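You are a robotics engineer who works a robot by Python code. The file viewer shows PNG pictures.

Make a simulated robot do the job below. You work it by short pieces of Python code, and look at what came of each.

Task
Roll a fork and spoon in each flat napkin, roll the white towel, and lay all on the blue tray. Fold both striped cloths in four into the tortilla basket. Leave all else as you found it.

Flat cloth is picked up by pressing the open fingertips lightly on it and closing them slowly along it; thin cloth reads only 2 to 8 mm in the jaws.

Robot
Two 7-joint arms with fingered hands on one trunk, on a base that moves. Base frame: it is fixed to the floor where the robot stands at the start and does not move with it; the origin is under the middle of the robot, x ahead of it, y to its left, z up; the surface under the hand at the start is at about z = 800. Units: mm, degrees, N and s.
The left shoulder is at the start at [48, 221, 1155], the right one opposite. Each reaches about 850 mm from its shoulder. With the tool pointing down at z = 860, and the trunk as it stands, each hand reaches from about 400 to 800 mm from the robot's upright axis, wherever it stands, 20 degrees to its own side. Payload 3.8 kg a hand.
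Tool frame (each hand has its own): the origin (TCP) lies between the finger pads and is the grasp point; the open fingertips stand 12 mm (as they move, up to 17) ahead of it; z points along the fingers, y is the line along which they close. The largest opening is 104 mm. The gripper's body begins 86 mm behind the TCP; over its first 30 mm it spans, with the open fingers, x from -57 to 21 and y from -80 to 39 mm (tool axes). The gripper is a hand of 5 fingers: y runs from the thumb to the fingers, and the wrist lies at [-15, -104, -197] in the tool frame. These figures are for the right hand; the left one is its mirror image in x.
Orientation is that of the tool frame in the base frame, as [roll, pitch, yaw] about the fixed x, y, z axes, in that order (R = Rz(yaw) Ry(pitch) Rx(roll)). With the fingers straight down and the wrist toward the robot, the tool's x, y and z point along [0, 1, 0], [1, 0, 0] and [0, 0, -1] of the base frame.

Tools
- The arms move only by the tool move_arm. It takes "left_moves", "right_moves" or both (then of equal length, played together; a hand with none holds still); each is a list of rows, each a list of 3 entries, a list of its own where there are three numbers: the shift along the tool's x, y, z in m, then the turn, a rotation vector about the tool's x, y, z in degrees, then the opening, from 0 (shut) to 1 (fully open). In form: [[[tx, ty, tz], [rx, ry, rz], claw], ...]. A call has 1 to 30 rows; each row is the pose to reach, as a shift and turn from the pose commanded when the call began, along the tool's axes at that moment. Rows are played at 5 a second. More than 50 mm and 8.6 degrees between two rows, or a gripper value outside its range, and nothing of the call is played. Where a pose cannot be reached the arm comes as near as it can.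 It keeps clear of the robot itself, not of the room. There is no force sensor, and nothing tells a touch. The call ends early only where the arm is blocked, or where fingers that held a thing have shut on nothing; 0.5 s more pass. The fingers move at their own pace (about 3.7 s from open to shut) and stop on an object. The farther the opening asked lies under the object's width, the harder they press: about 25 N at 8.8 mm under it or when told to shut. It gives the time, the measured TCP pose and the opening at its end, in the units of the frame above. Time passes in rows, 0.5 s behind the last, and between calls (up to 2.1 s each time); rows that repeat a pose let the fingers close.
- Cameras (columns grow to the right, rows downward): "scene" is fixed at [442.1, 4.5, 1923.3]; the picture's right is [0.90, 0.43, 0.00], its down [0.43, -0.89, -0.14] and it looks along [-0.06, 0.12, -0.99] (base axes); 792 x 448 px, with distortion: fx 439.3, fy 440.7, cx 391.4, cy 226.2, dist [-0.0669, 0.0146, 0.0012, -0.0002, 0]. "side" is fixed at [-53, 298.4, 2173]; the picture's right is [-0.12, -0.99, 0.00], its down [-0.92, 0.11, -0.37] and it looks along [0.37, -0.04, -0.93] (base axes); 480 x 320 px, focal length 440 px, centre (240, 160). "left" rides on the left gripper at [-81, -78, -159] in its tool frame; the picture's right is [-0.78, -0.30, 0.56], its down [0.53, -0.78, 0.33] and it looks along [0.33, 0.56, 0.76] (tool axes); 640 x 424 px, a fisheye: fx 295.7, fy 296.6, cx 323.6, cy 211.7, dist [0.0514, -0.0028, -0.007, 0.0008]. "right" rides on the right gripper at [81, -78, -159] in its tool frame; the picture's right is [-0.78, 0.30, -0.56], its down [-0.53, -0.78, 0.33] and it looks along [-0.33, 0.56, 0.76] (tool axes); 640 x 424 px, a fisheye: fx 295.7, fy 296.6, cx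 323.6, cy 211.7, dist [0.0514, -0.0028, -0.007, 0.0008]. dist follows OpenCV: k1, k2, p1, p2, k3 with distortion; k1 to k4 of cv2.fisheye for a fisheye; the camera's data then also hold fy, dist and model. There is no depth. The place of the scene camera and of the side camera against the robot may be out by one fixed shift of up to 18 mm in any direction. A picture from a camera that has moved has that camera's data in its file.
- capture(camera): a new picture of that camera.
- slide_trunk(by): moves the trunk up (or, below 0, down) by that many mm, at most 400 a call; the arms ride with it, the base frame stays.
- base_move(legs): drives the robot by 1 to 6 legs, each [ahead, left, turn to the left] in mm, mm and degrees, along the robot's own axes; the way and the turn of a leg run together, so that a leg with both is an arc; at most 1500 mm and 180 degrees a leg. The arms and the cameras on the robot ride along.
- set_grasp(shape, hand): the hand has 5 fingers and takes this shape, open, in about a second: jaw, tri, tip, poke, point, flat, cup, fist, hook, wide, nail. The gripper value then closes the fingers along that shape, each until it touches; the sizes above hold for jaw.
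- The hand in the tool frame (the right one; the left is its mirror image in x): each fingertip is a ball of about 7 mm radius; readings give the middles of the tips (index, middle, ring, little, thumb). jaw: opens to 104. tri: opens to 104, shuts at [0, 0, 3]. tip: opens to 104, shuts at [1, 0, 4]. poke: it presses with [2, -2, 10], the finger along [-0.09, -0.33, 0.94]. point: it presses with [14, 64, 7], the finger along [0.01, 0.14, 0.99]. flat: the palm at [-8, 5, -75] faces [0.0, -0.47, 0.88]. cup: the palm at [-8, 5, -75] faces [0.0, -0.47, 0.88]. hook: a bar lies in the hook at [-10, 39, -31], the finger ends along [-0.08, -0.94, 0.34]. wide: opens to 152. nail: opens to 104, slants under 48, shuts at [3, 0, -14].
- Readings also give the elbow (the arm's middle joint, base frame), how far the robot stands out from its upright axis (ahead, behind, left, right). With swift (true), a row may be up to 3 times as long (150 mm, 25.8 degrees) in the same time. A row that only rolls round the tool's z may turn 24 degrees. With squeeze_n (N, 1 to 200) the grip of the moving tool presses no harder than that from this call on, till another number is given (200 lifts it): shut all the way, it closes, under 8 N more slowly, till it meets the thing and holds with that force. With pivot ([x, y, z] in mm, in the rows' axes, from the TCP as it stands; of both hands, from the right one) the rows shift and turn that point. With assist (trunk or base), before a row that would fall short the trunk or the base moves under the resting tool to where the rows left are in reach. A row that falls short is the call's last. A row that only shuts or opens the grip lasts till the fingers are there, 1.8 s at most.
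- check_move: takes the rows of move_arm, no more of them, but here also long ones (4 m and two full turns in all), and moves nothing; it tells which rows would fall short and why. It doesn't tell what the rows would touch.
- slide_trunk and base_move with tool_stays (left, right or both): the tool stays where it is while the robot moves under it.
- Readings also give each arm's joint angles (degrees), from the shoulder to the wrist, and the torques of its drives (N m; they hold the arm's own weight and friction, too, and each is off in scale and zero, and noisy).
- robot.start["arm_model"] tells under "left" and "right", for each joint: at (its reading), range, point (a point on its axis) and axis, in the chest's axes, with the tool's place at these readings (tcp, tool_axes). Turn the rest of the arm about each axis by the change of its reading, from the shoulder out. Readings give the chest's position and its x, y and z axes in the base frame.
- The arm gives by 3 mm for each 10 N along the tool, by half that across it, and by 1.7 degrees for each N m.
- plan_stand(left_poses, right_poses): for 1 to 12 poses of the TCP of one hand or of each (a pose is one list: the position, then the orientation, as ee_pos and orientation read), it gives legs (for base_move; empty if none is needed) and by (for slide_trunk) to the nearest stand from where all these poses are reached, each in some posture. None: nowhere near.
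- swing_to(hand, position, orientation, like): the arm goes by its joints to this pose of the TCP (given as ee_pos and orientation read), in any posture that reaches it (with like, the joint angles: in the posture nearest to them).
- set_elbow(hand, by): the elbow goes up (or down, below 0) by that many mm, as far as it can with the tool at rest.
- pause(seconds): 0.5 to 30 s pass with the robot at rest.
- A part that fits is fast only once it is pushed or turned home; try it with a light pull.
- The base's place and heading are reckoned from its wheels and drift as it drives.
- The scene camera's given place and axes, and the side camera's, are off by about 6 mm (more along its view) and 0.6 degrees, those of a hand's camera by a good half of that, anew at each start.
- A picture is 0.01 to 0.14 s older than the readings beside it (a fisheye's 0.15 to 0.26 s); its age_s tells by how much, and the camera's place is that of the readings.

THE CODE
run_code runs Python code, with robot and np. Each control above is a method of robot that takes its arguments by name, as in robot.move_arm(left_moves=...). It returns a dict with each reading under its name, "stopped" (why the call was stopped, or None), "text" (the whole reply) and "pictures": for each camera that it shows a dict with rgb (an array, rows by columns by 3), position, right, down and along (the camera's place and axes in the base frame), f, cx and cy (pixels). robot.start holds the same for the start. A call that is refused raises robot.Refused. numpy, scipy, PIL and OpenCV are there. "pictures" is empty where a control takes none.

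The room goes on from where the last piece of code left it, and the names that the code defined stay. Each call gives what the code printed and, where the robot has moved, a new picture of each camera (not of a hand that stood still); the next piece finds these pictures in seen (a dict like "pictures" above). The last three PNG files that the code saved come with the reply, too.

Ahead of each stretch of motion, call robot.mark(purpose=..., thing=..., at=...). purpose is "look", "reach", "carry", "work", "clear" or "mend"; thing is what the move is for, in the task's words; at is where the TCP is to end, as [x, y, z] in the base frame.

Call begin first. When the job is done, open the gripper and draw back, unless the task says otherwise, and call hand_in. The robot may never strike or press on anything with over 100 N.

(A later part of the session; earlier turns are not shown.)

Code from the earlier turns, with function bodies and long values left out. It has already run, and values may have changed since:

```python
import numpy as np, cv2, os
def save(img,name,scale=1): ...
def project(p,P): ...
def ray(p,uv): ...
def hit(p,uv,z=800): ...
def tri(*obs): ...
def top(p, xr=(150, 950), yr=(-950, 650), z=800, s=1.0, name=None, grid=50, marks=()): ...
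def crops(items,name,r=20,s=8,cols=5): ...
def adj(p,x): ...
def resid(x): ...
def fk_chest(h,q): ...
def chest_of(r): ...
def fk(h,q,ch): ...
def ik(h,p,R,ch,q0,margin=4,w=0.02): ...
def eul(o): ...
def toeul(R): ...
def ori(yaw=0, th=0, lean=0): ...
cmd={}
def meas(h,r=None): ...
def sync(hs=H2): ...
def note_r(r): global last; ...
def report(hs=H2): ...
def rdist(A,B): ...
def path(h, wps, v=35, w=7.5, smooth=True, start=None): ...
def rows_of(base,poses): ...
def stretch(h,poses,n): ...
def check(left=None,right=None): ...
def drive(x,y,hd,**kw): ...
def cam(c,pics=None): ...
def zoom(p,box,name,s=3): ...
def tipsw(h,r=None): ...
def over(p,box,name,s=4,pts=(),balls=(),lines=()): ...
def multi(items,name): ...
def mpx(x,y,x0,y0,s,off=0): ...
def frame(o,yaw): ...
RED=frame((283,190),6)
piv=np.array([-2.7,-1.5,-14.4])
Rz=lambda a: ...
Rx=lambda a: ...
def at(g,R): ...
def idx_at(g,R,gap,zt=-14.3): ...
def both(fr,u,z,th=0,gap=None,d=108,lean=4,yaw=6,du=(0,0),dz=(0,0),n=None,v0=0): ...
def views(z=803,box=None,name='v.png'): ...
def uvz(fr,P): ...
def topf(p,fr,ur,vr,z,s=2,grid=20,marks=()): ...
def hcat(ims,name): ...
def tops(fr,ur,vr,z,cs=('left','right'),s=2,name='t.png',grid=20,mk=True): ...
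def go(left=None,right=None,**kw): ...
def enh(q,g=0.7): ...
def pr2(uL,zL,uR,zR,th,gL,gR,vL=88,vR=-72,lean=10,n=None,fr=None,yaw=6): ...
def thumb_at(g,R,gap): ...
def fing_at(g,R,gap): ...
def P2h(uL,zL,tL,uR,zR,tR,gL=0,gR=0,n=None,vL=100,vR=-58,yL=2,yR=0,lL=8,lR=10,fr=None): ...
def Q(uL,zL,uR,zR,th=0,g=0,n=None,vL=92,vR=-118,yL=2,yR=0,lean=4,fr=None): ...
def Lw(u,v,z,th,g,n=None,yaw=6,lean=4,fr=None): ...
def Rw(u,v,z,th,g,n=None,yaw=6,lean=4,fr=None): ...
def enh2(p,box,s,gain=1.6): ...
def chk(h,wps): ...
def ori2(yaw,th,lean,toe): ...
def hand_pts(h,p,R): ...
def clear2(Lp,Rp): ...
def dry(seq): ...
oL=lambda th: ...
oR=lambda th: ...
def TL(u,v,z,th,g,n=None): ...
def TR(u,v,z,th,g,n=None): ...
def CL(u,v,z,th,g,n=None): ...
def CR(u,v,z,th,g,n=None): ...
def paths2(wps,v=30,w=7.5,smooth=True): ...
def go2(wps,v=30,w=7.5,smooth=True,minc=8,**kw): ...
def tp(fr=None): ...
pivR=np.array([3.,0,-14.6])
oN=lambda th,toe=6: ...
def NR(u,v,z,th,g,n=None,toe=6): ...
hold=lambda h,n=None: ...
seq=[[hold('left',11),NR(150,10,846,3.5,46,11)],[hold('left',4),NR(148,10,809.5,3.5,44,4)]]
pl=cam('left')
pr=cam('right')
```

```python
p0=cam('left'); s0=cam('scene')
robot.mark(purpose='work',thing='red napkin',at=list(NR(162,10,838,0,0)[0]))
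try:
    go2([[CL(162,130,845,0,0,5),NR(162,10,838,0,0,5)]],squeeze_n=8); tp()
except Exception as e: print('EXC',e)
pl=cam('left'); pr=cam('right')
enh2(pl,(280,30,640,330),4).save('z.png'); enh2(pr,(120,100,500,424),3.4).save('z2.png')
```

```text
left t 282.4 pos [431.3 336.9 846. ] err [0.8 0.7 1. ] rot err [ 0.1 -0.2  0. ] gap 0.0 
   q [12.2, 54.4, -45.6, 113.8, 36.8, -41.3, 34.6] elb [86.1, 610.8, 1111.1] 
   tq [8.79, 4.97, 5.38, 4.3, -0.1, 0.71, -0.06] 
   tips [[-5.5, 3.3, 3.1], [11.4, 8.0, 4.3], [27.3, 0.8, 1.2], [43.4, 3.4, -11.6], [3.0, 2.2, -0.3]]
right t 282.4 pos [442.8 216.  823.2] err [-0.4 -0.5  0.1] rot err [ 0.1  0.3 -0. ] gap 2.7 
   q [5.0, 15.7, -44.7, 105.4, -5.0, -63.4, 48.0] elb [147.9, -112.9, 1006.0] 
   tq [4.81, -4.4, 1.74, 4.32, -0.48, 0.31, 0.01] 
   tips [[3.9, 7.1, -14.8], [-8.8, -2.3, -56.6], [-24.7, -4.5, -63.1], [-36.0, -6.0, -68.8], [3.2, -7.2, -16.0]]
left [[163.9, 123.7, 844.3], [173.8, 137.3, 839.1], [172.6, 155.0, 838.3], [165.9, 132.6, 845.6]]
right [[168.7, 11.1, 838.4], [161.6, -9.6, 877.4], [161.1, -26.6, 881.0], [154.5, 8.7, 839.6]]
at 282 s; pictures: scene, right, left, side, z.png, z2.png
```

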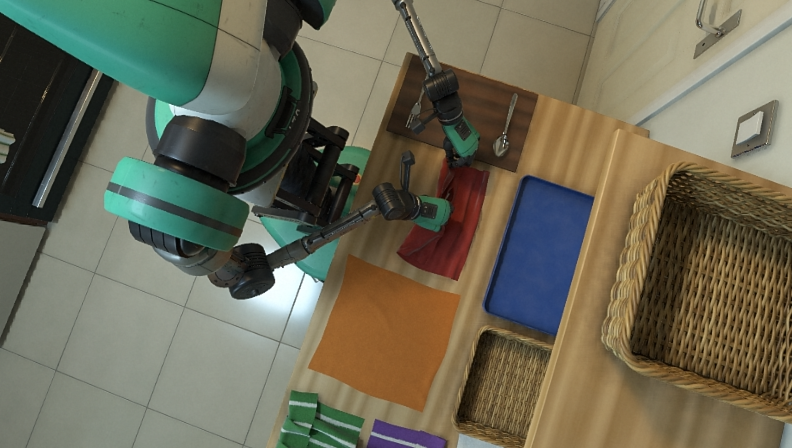

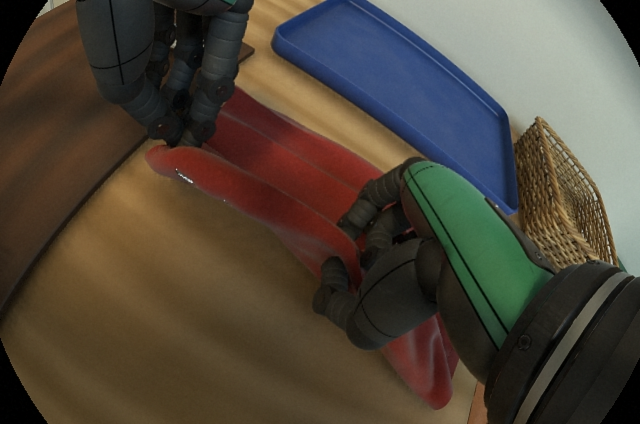

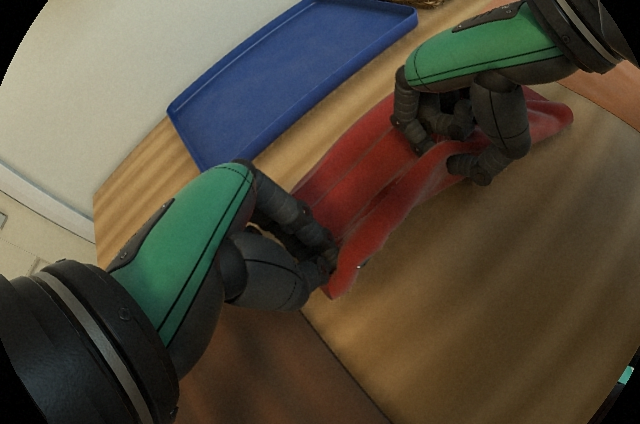

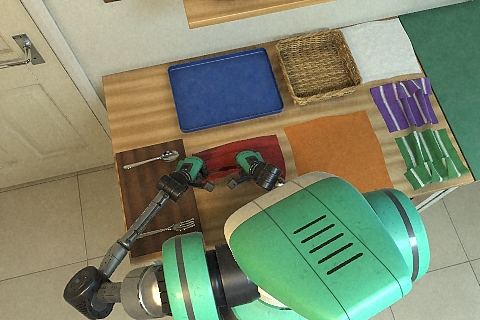

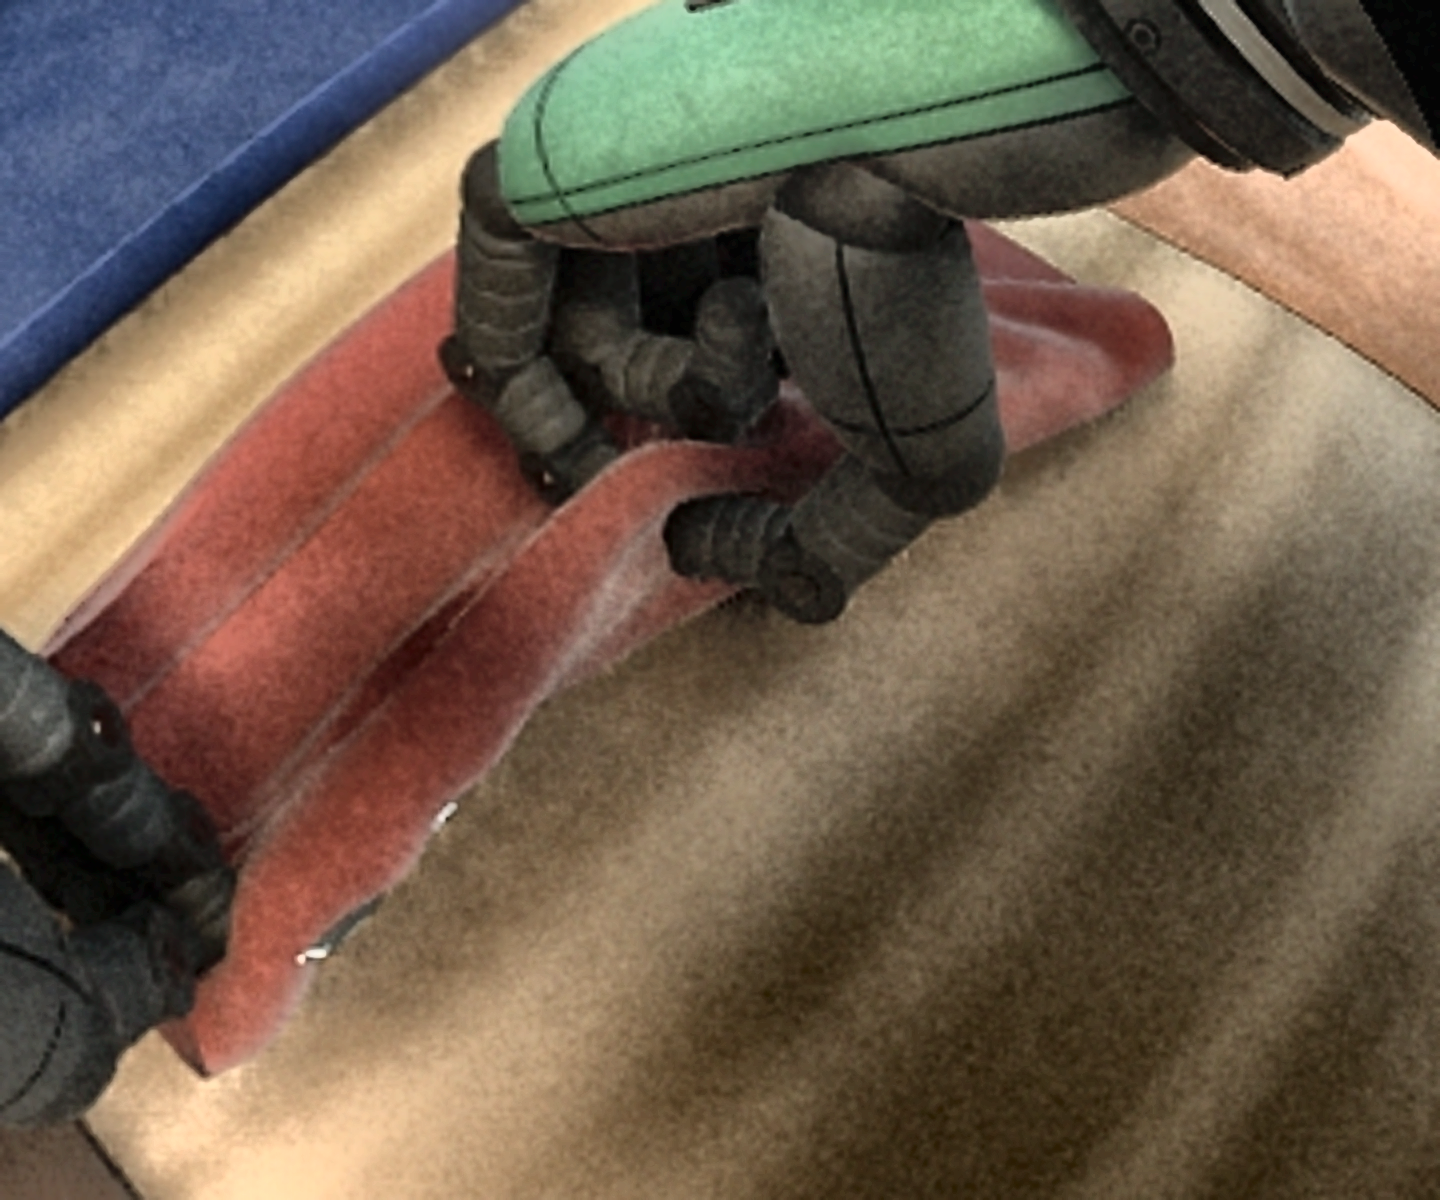

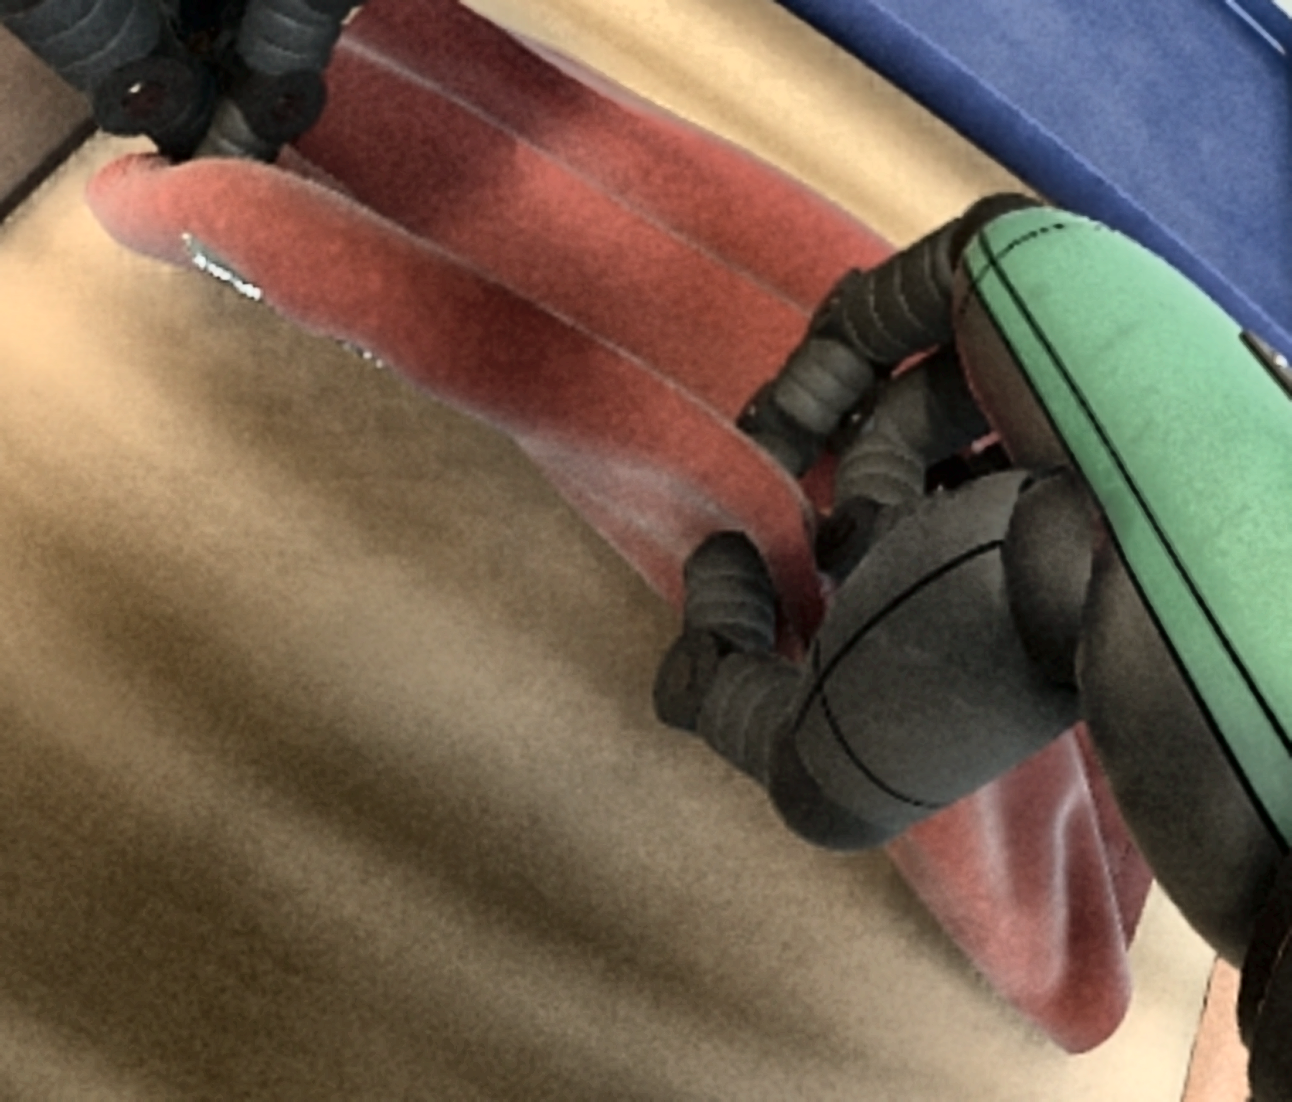

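```python
robot.mark(purpose='mend',thing='red napkin',at=list(NR(136,10,818,3,0)[0]))
try:
    go2([[CL(146,130,843,2,0,3),NR(148,10,841,2,0,3)],[CL(131,130,815,6,0,4),NR(137,10,817,4,0,4)]],squeeze_n=8,quiet=True)
    go2([[CL(131,130,816,6,22,4),NR(137,10,814,4,24,4)],[CL(134,130,826,4,30,4),NR(137,10,815,4,46,4)],[CL(160,130,862,2,40,3),NR(137,8,850,4,47,3)],[CL(200,126,872,2,46,3),NR(190,-60,892,2,60,3)]],squeeze_n=20)
    r=robot.set_grasp(shape='jaw',hand='right'); note_r(r); sync(['right']); cmd['right'][2]=104.
except Exception as e: print('EXC',e)
views()
tops(RED,(60,320),(-190,200),810,cs=('left','right'),s=2.2,name='t2.png',grid=20,mk=False)
tops(RED,(60,320),(-190,200),810,cs=('scene','side'),s=2.2,name='t.png',grid=20,mk=False)
```

```text
left t 288.8 pos [469.8 336.9 873.4] err [1.1 0.7 1.4] rot err [-0.1 -0.3  0. ] gap 46.0 
   q [17.7, 51.7, -44.8, 111.5, 40.1, -44.1, 31.4] elb [107.0, 603.9, 1108.0] 
   tq [9.33, 5.49, 6.26, 4.59, -0.23, 0.81, 0.02] 
   tips [[-6.2, 30.5, 4.2], [13.1, 29.8, 3.8], [27.6, 29.8, 0.0], [43.3, 34.3, -12.4], [-0.4, -30.2, 3.2]]
right t 288.8 pos [478.9 149.5 877.5] err [ 0.1 -0.3  0.4] rot err [ 0.1  0.2 -0. ] gap 59.7 
   q [6.1, 25.4, -36.7, 115.2, 6.2, -66.1, 42.7] elb [161.1, -162.1, 1023.1] 
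   tq [4.45, -0.38, 3.35, 4.15, -0.52, 0.21, 0.04] 
   tips [[0.8, 37.5, -5.1], [-8.1, -2.9, -46.8], [-24.9, -6.0, -55.0], [-37.7, -7.8, -61.9], [0.4, -37.8, -6.5]]
at 292 s; pictures: scene, right, left, side, v.png, t2.png, t.png
```

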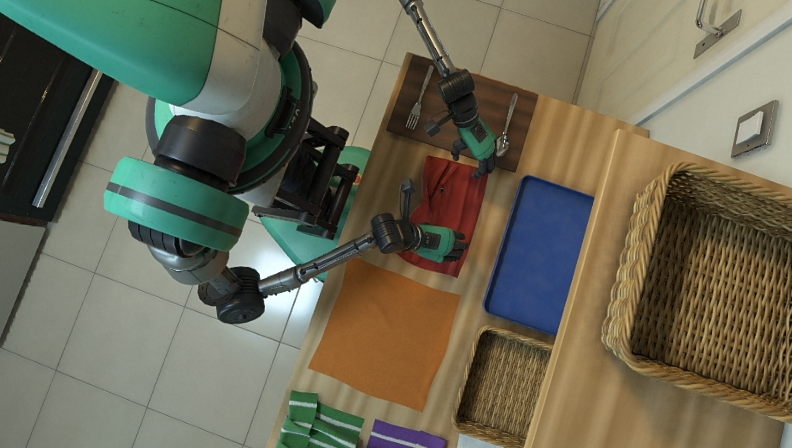

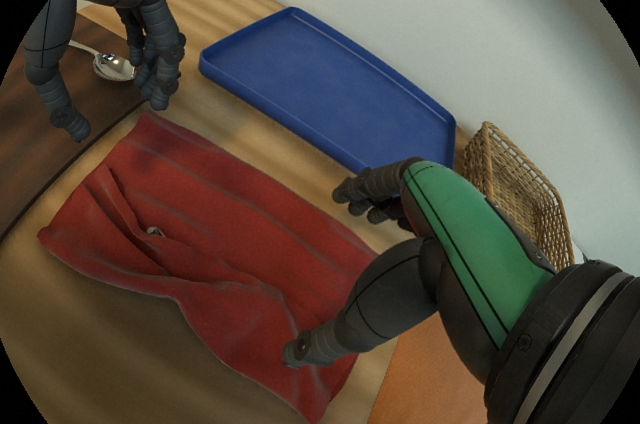

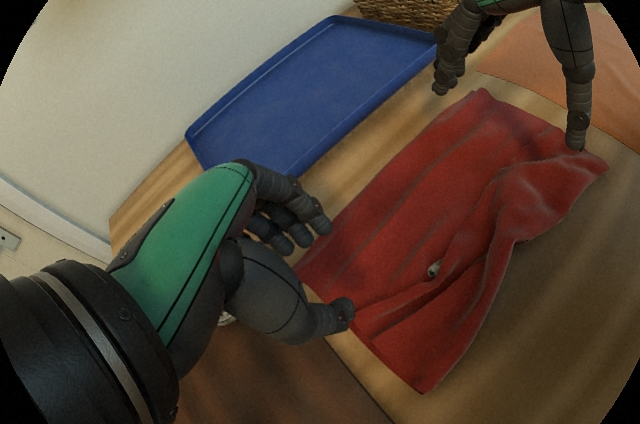

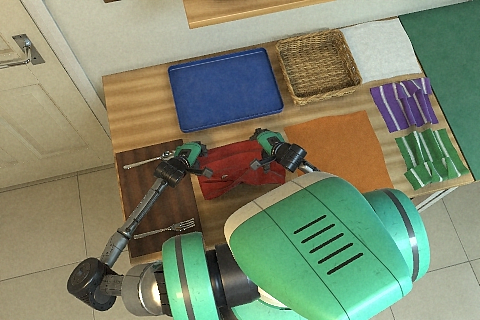

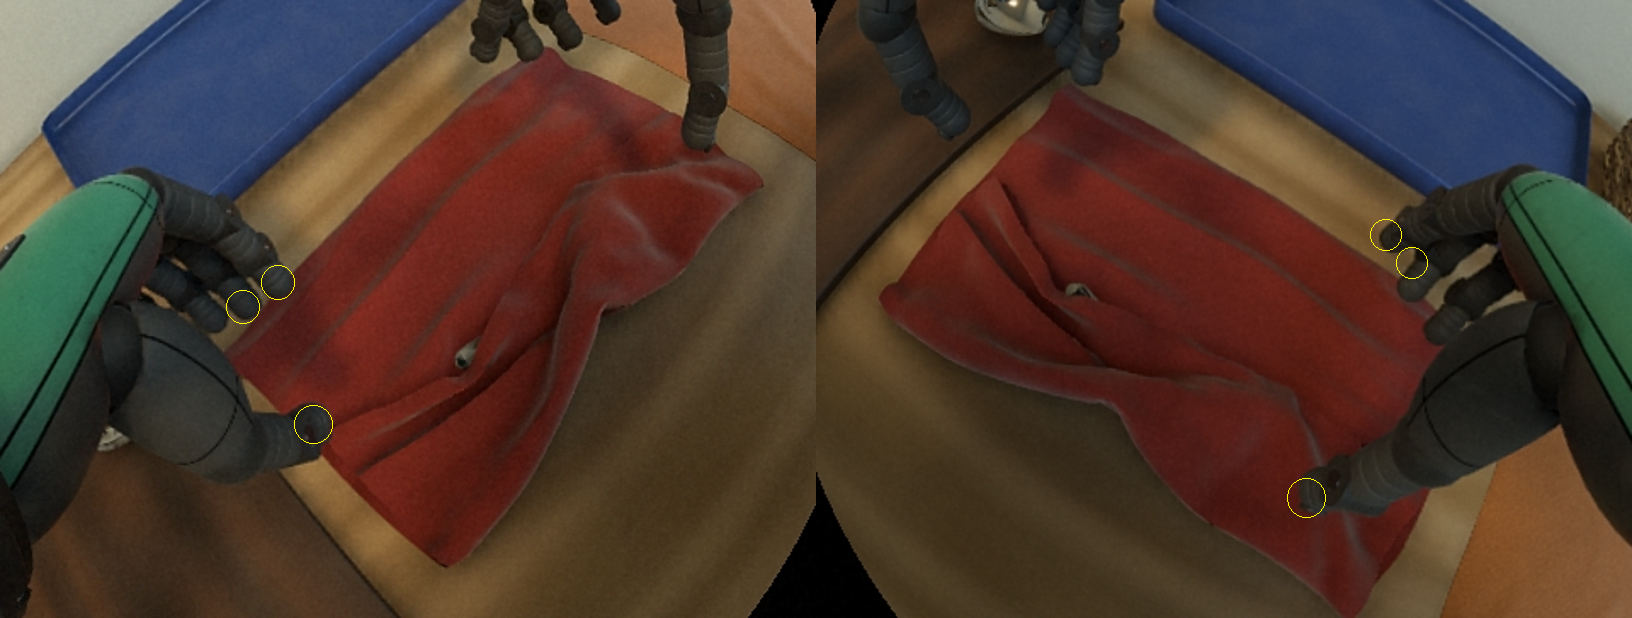

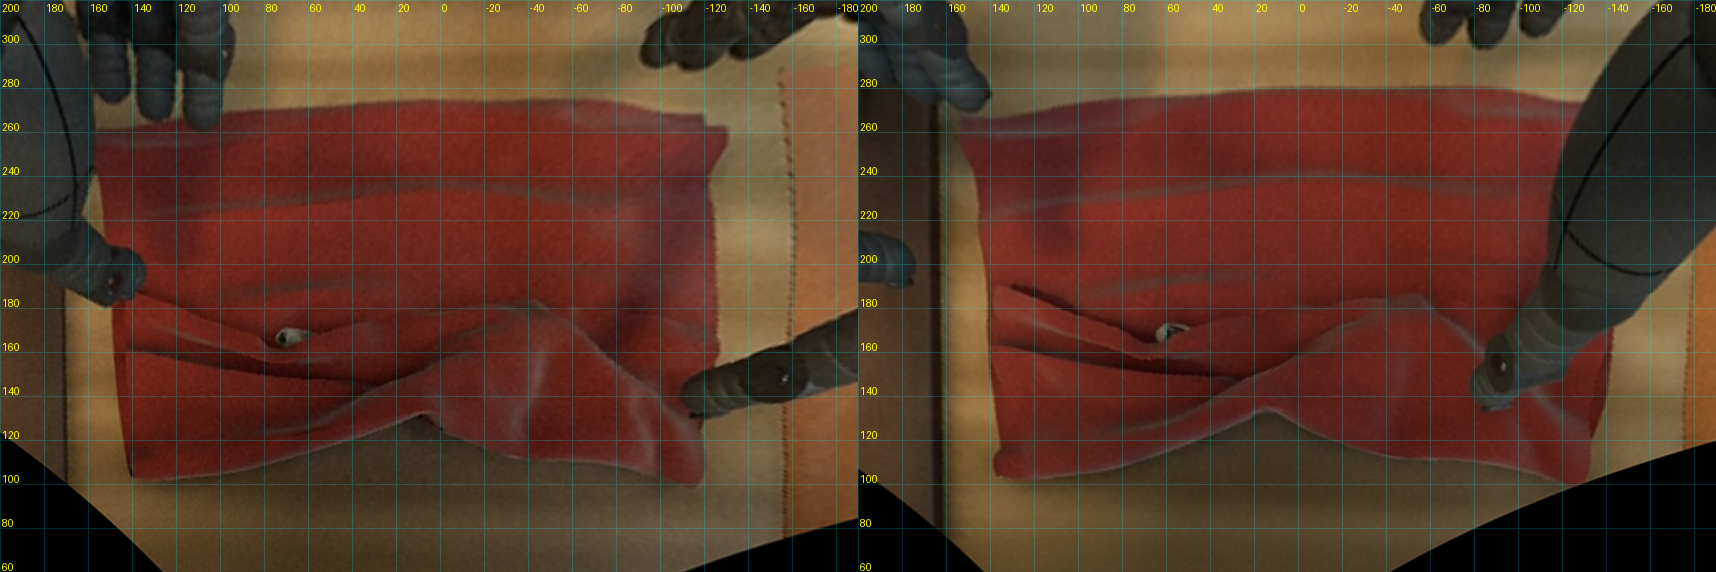

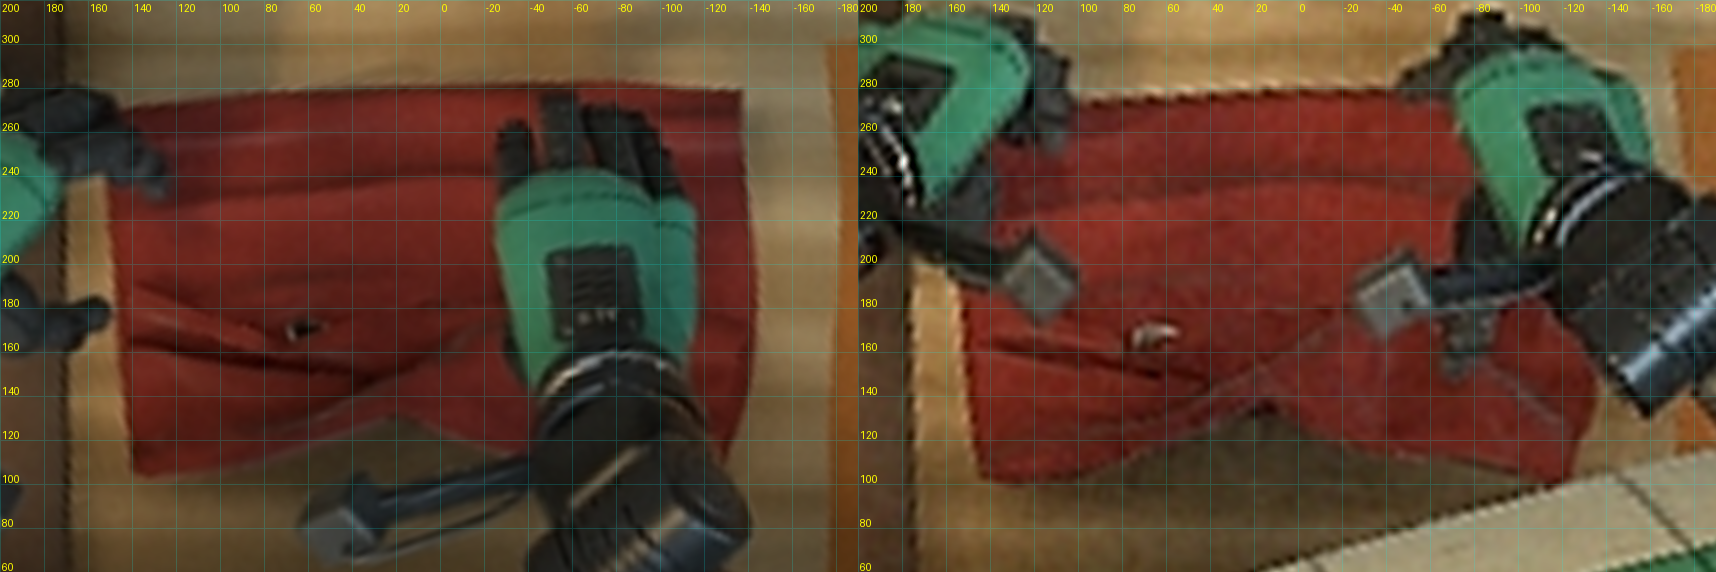

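```python
robot.mark(purpose='reach',thing='red napkin',at=list(RED(255,8,811)))
try:
    go2([[Lw(246,118,846,2,32,10),Rw(256,-100,850,2,32,14)],[Lw(249,118,809.2,2,32,4),Rw(259,-100,811.2,2,32,4)]]); tp()
except Exception as e: print('EXC',e)
pl=cam('left'); pr=cam('right')
hcat([enh2(pl,(230,160,410,340),4.4),enh2(pr,(230,160,410,340),4.4)],'z.png')
hcat([enh2(pr,(0,20,180,200),4.4),enh2(pl,(460,10,640,190),4.4)],'z2.png')
```

```text
t: 297.1
left_ee_pos: [520.1, 333.0, 810.3]
left_orientation: [178.0, 4.0, 95.8]
left_finger_gap: 32.7
left_shape: jaw
left_fingertips: [[-6.4, 22.3, 3.8], [11.0, 22.9, 3.1], [26.7, 23.6, -0.5], [43.4, 24.9, -12.3], [-0.5, -23.9, 3.1]]
left_joint angles: [18.7, 32.7, -47.0, 97.0, 7.2, -56.0, 53.2]
left_joint torques: [10.75, 2.54, 4.53, 5.44, -0.48, 0.4, -0.01]
left_elbow: [135.0, 529.9, 1052.1]
right_ee_pos: [551.1, 117.9, 813.1]
right_orientation: [177.9, -4.2, 96.1]
right_finger_gap: 32.3
right_shape: jaw
right_fingertips: [[5.7, 22.8, 3.9], [-11.2, 22.5, 4.2], [-27.1, 24.7, -1.0], [-42.2, 25.8, -12.1], [-0.5, -24.3, 2.2]]
right_joint angles: [13.4, 20.8, -37.3, 94.5, 1.1, -58.6, 44.1]
right_joint torques: [5.96, -0.36, 3.45, 3.88, -0.58, 0.19, 0.01]
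right_elbow: [193.0, -136.8, 1022.9]
left joints allow a turn about the tool's z of: [150.0, -150.0]
right joints allow a turn about the tool's z of: [80.0, -140.0]
trunk travel left (down, up): [-363.0, 93.0]
robot x, y, heading: [60.5, 158.3, 6.2]
stands out: [540.0, 370.0, 440.0, 380.0]
chest position: [39.5, 156.8, 1292.6]
chest axes: [[0.9938, 0.1087, -0.0246], [-0.1088, 0.9941, 0.0], [0.0245, 0.0027, 0.9997]]
stopped in row 18 (left hand): the held thing left the tool; the commanded pose is now the measured one
STOPPED stopped in row 18 (left hand): the held thing left the tool; the commanded pose is now the measured one
left t 297.1 pos [520.1 333.  810.3] err [ 1.8 -0.4  1.1] rot err [-0.   0.  -0.1] gap 32.7 
   q [18.7, 32.7, -47.0, 97.0, 7.2, -56.0, 53.2] elb [135.0, 529.9, 1052.1] 
   tq [10.75, 2.54, 4.53, 5.44, -0.48, 0.4, -0.01] 
   tips [[-6.4, 22.3, 3.8], [11.0, 22.9, 3.1], [26.7, 23.6, -0.5], [43.4, 24.9, -12.3], [-0.5, -23.9, 3.1]]
right t 297.1 pos [551.1 117.9 813.1] err [0.1 0.3 1.9] rot err [ 0.2 -0.1 -0. ] gap 32.3 
   q [13.4, 20.8, -37.3, 94.5, 1.1, -58.6, 44.1] elb [193.0, -136.8, 1022.9] 
   tq [5.96, -0.36, 3.45, 3.88, -0.58, 0.19, 0.01] 
   tips [[5.7, 22.8, 3.9], [-11.2, 22.5, 4.2], [-27.1, 24.7, -1.0], [-42.2, 25.8, -12.1], [-0.5, -24.3, 2.2]]
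EXC stopped: stopped in row 18 (left hand): the held thing left the tool; the commanded pose is now the measured one
at 297 s; pictures: scene, right, left, side, z.png, z2.png
```

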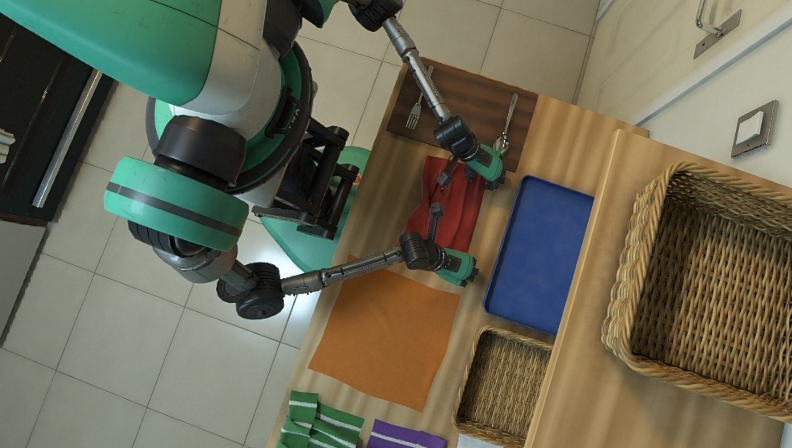

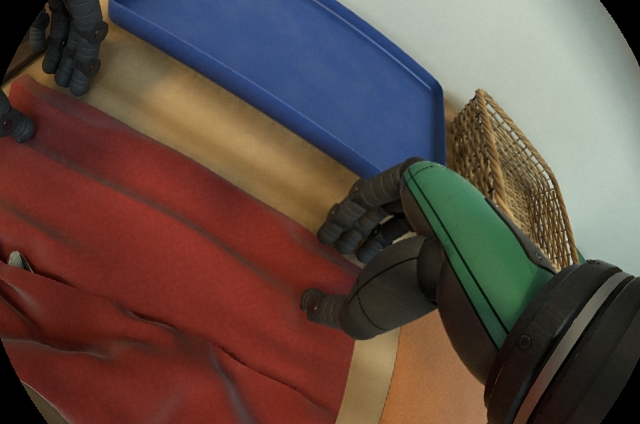

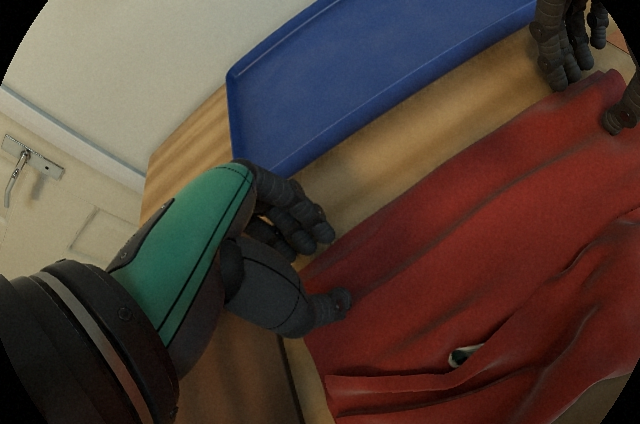

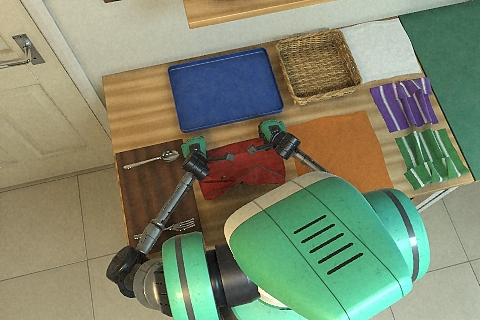

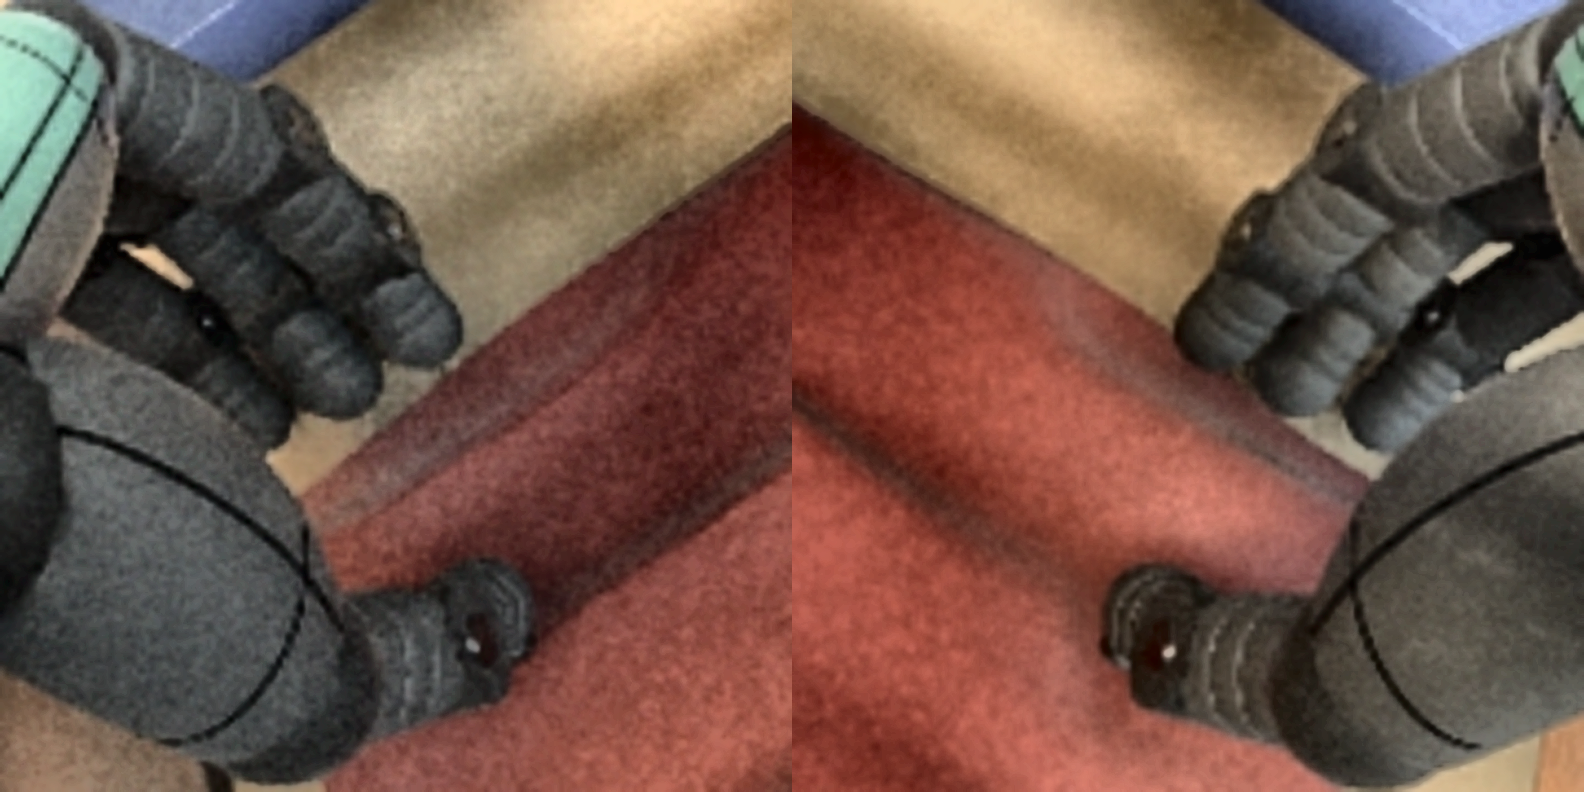

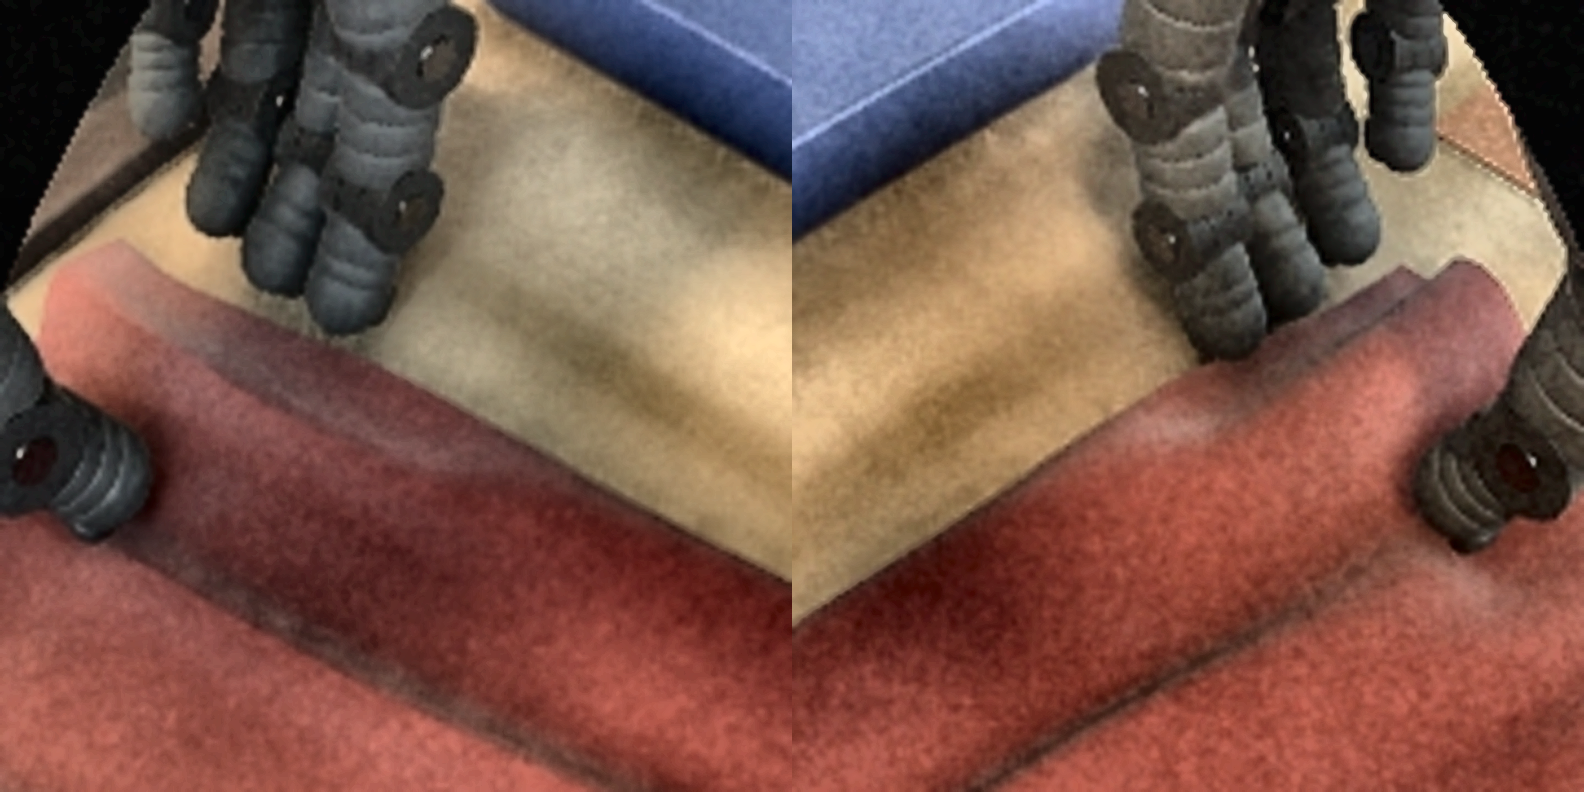

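```python
robot.mark(purpose='work',thing='red napkin',at=list(RED(235,8,850)))
def tryg(f,*a,**k):
    try: f(*a,**k); return True
    except Exception as e:
        print('EXC',e); return False
ok=tryg(go2,[[Lw(249,118,809,3.5,0,13),Rw(259,-100,811,3.5,0,13)],[Lw(249,118,809.5,4,0,2),Rw(259,-100,811.5,4,0,2)]],squeeze_n=4)
if ok: tryg(go2,[[Lw(249,118,812,4,0,2),Rw(259,-100,814,4,0,2)],[Lw(236,119,852,4,0,4),Rw(244,-102,854,4,0,4)]],squeeze_n=8)
views()
```

```text
left t 300.6 pos [518.5 333.6 810.1] err [0.2 0.2 0.6] rot err [ 0.2 -0.1 -0.1] gap 5.3 
   q [17.2, 33.0, -46.9, 97.8, 4.0, -54.5, 54.8] elb [128.9, 531.0, 1050.0] 
   tq [10.28, 2.95, 4.69, 5.19, -0.48, 0.47, 0.01] 
   tips [[-5.3, 9.0, 4.1], [10.9, 11.3, 4.1], [26.7, 6.2, -0.2], [43.5, 8.1, -11.6], [-1.2, -6.4, 1.6]]
right t 300.6 pos [551.2 118.3 811.6] err [0.2 0.7 0.1] rot err [0.3 0.3 0. ] gap 21.3 
   q [12.4, 20.9, -37.3, 94.8, -0.9, -56.9, 45.1] elb [189.1, -137.9, 1022.0] 
   tq [6.44, 0.52, 3.72, 3.89, -0.53, 0.15, -0.01] 
   tips [[5.7, 14.6, 2.9], [-11.7, 17.7, 2.7], [-27.5, 13.4, -0.3], [-42.7, 14.3, -11.5], [0.6, -12.4, 1.4]]
left t 302.3 pos [505.1 333.1 852. ] err [-0.2  0.1  0. ] rot err [ 0.2 -0.1 -0.1] gap 3.8 
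   q [16.2, 36.4, -44.9, 107.4, 6.2, -61.2, 54.4] elb [120.8, 545.0, 1058.1] 
   tq [10.0, 3.29, 4.77, 4.92, -0.49, 0.42, -0.07] 
   tips [[-6.0, 10.1, 3.3], [11.3, 7.4, 2.5], [26.5, 3.5, 0.0], [43.6, 6.7, -13.3], [-0.2, -3.7, 2.1]]
right t 302.3 pos [536.4 114.2 853.4] err [ 0.1  0.1 -0.6] rot err [0.2 0.2 0. ] gap 8.7 
   q [10.7, 23.4, -35.8, 104.7, 0.7, -64.0, 44.2] elb [182.0, -150.9, 1024.9] 
   tq [6.8, -0.17, 3.69, 3.69, -0.54, 0.11, -0.03] 
   tips [[6.0, 8.7, 3.5], [-10.1, 10.1, 3.9], [-27.0, 7.0, 0.5], [-41.4, 9.3, -11.8], [1.4, -4.0, 0.5]]
at 302 s; pictures: scene, right, left, side, v.png
```

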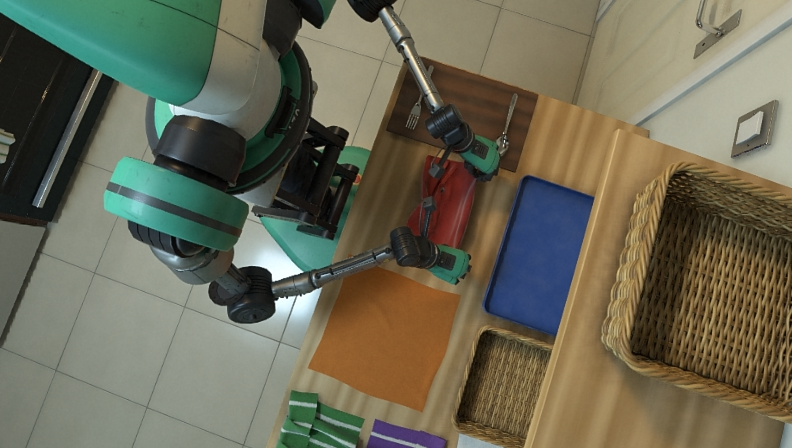

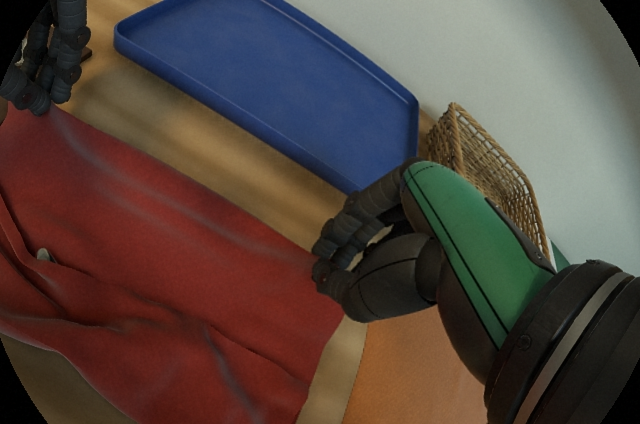

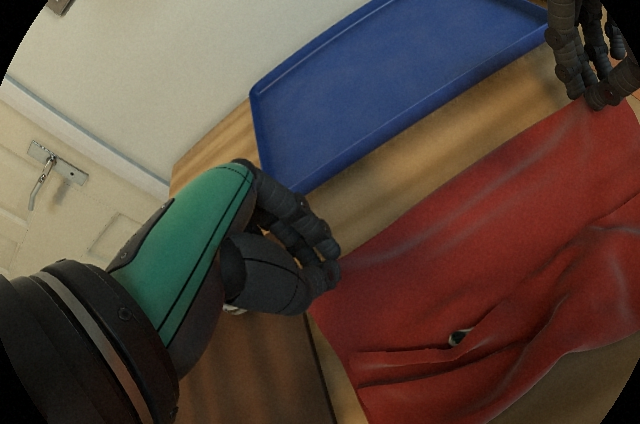

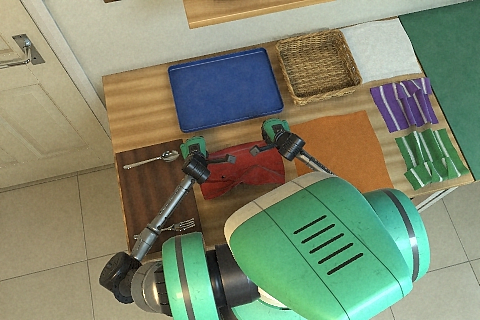

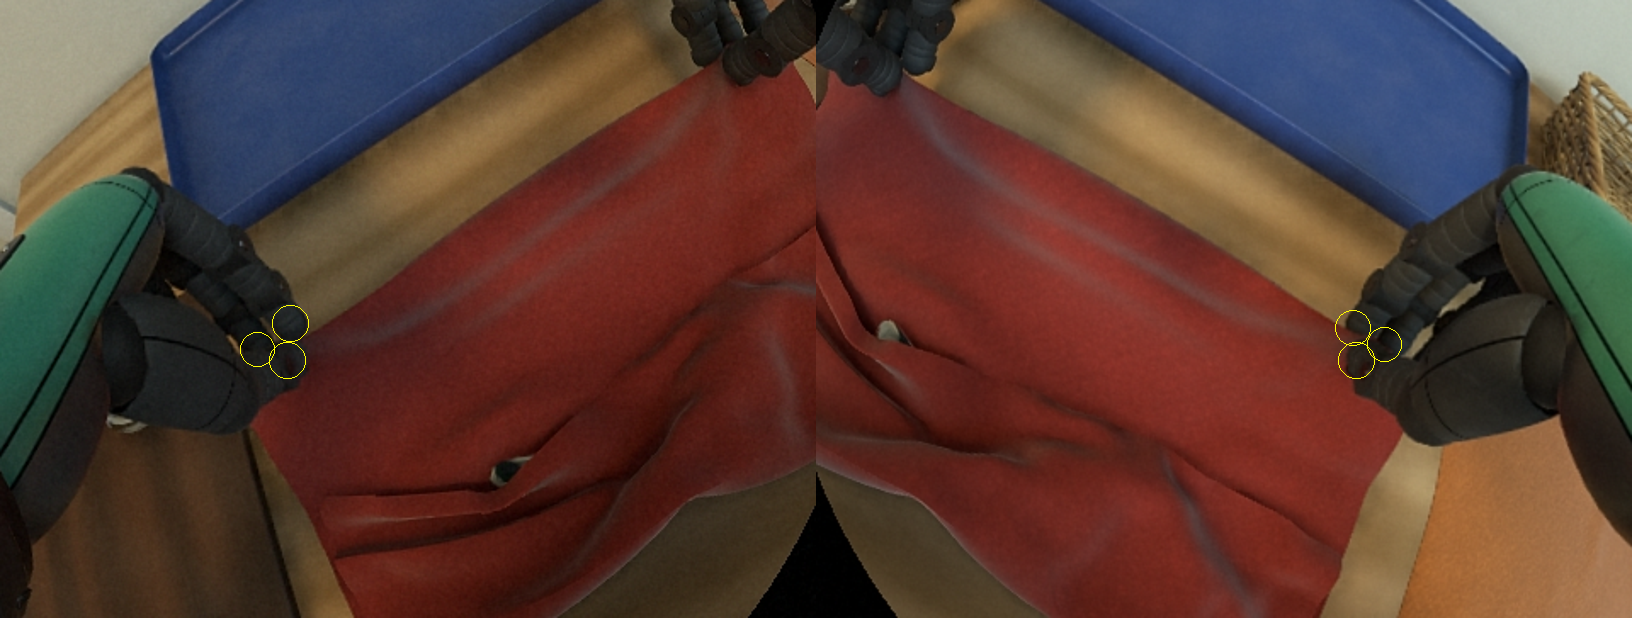

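```python
robot.mark(purpose='work',thing='red napkin',at=list(RED(148,8,915)))
tryg(go2,[[Lw(200,120,890,6,0,4),Rw(205,-104,894,6,0,4)],[Lw(148,120,912,8,0,6),Rw(148,-104,920,8,0,6)]])
views()
tops(RED,(20,260),(-190,200),812,cs=('left','right'),s=2.2,name='t2.png',grid=20,mk=False)
```

```text
left t 304.9 pos [417.2 324.7 912.8] err [-0.4 -0.1  0.8] rot err [ 0.3  0.  -0. ] gap 3.8 
   q [4.5, 47.4, -43.3, 132.2, -2.0, -69.7, 63.0] elb [66.0, 585.0, 1081.2] 
   tq [7.27, 4.49, 4.65, 4.59, -0.82, -0.04, -0.13] 
   tips [[-6.0, 10.1, 3.3], [11.3, 7.4, 2.5], [26.5, 3.5, 0.0], [43.6, 6.7, -13.3], [-0.2, -3.7, 2.1]]
right t 304.9 pos [440.6 102.1 920.2] err [-0.5  0.1  0.2] rot err [0.4 0.1 0.2] gap 6.1 
   q [-3.8, 32.1, -35.4, 131.9, -7.6, -72.8, 50.2] elb [119.0, -198.9, 1033.8] 
   tq [2.8, 3.09, 3.77, 3.97, -0.82, -0.06, -0.03] 
   tips [[6.9, 9.5, 3.0], [-9.6, 7.5, 1.9], [-26.9, 4.8, 0.1], [-43.5, 7.0, -11.6], [1.2, -4.6, 0.3]]
at 305 s; pictures: scene, right, left, side, v.png, t2.png
```

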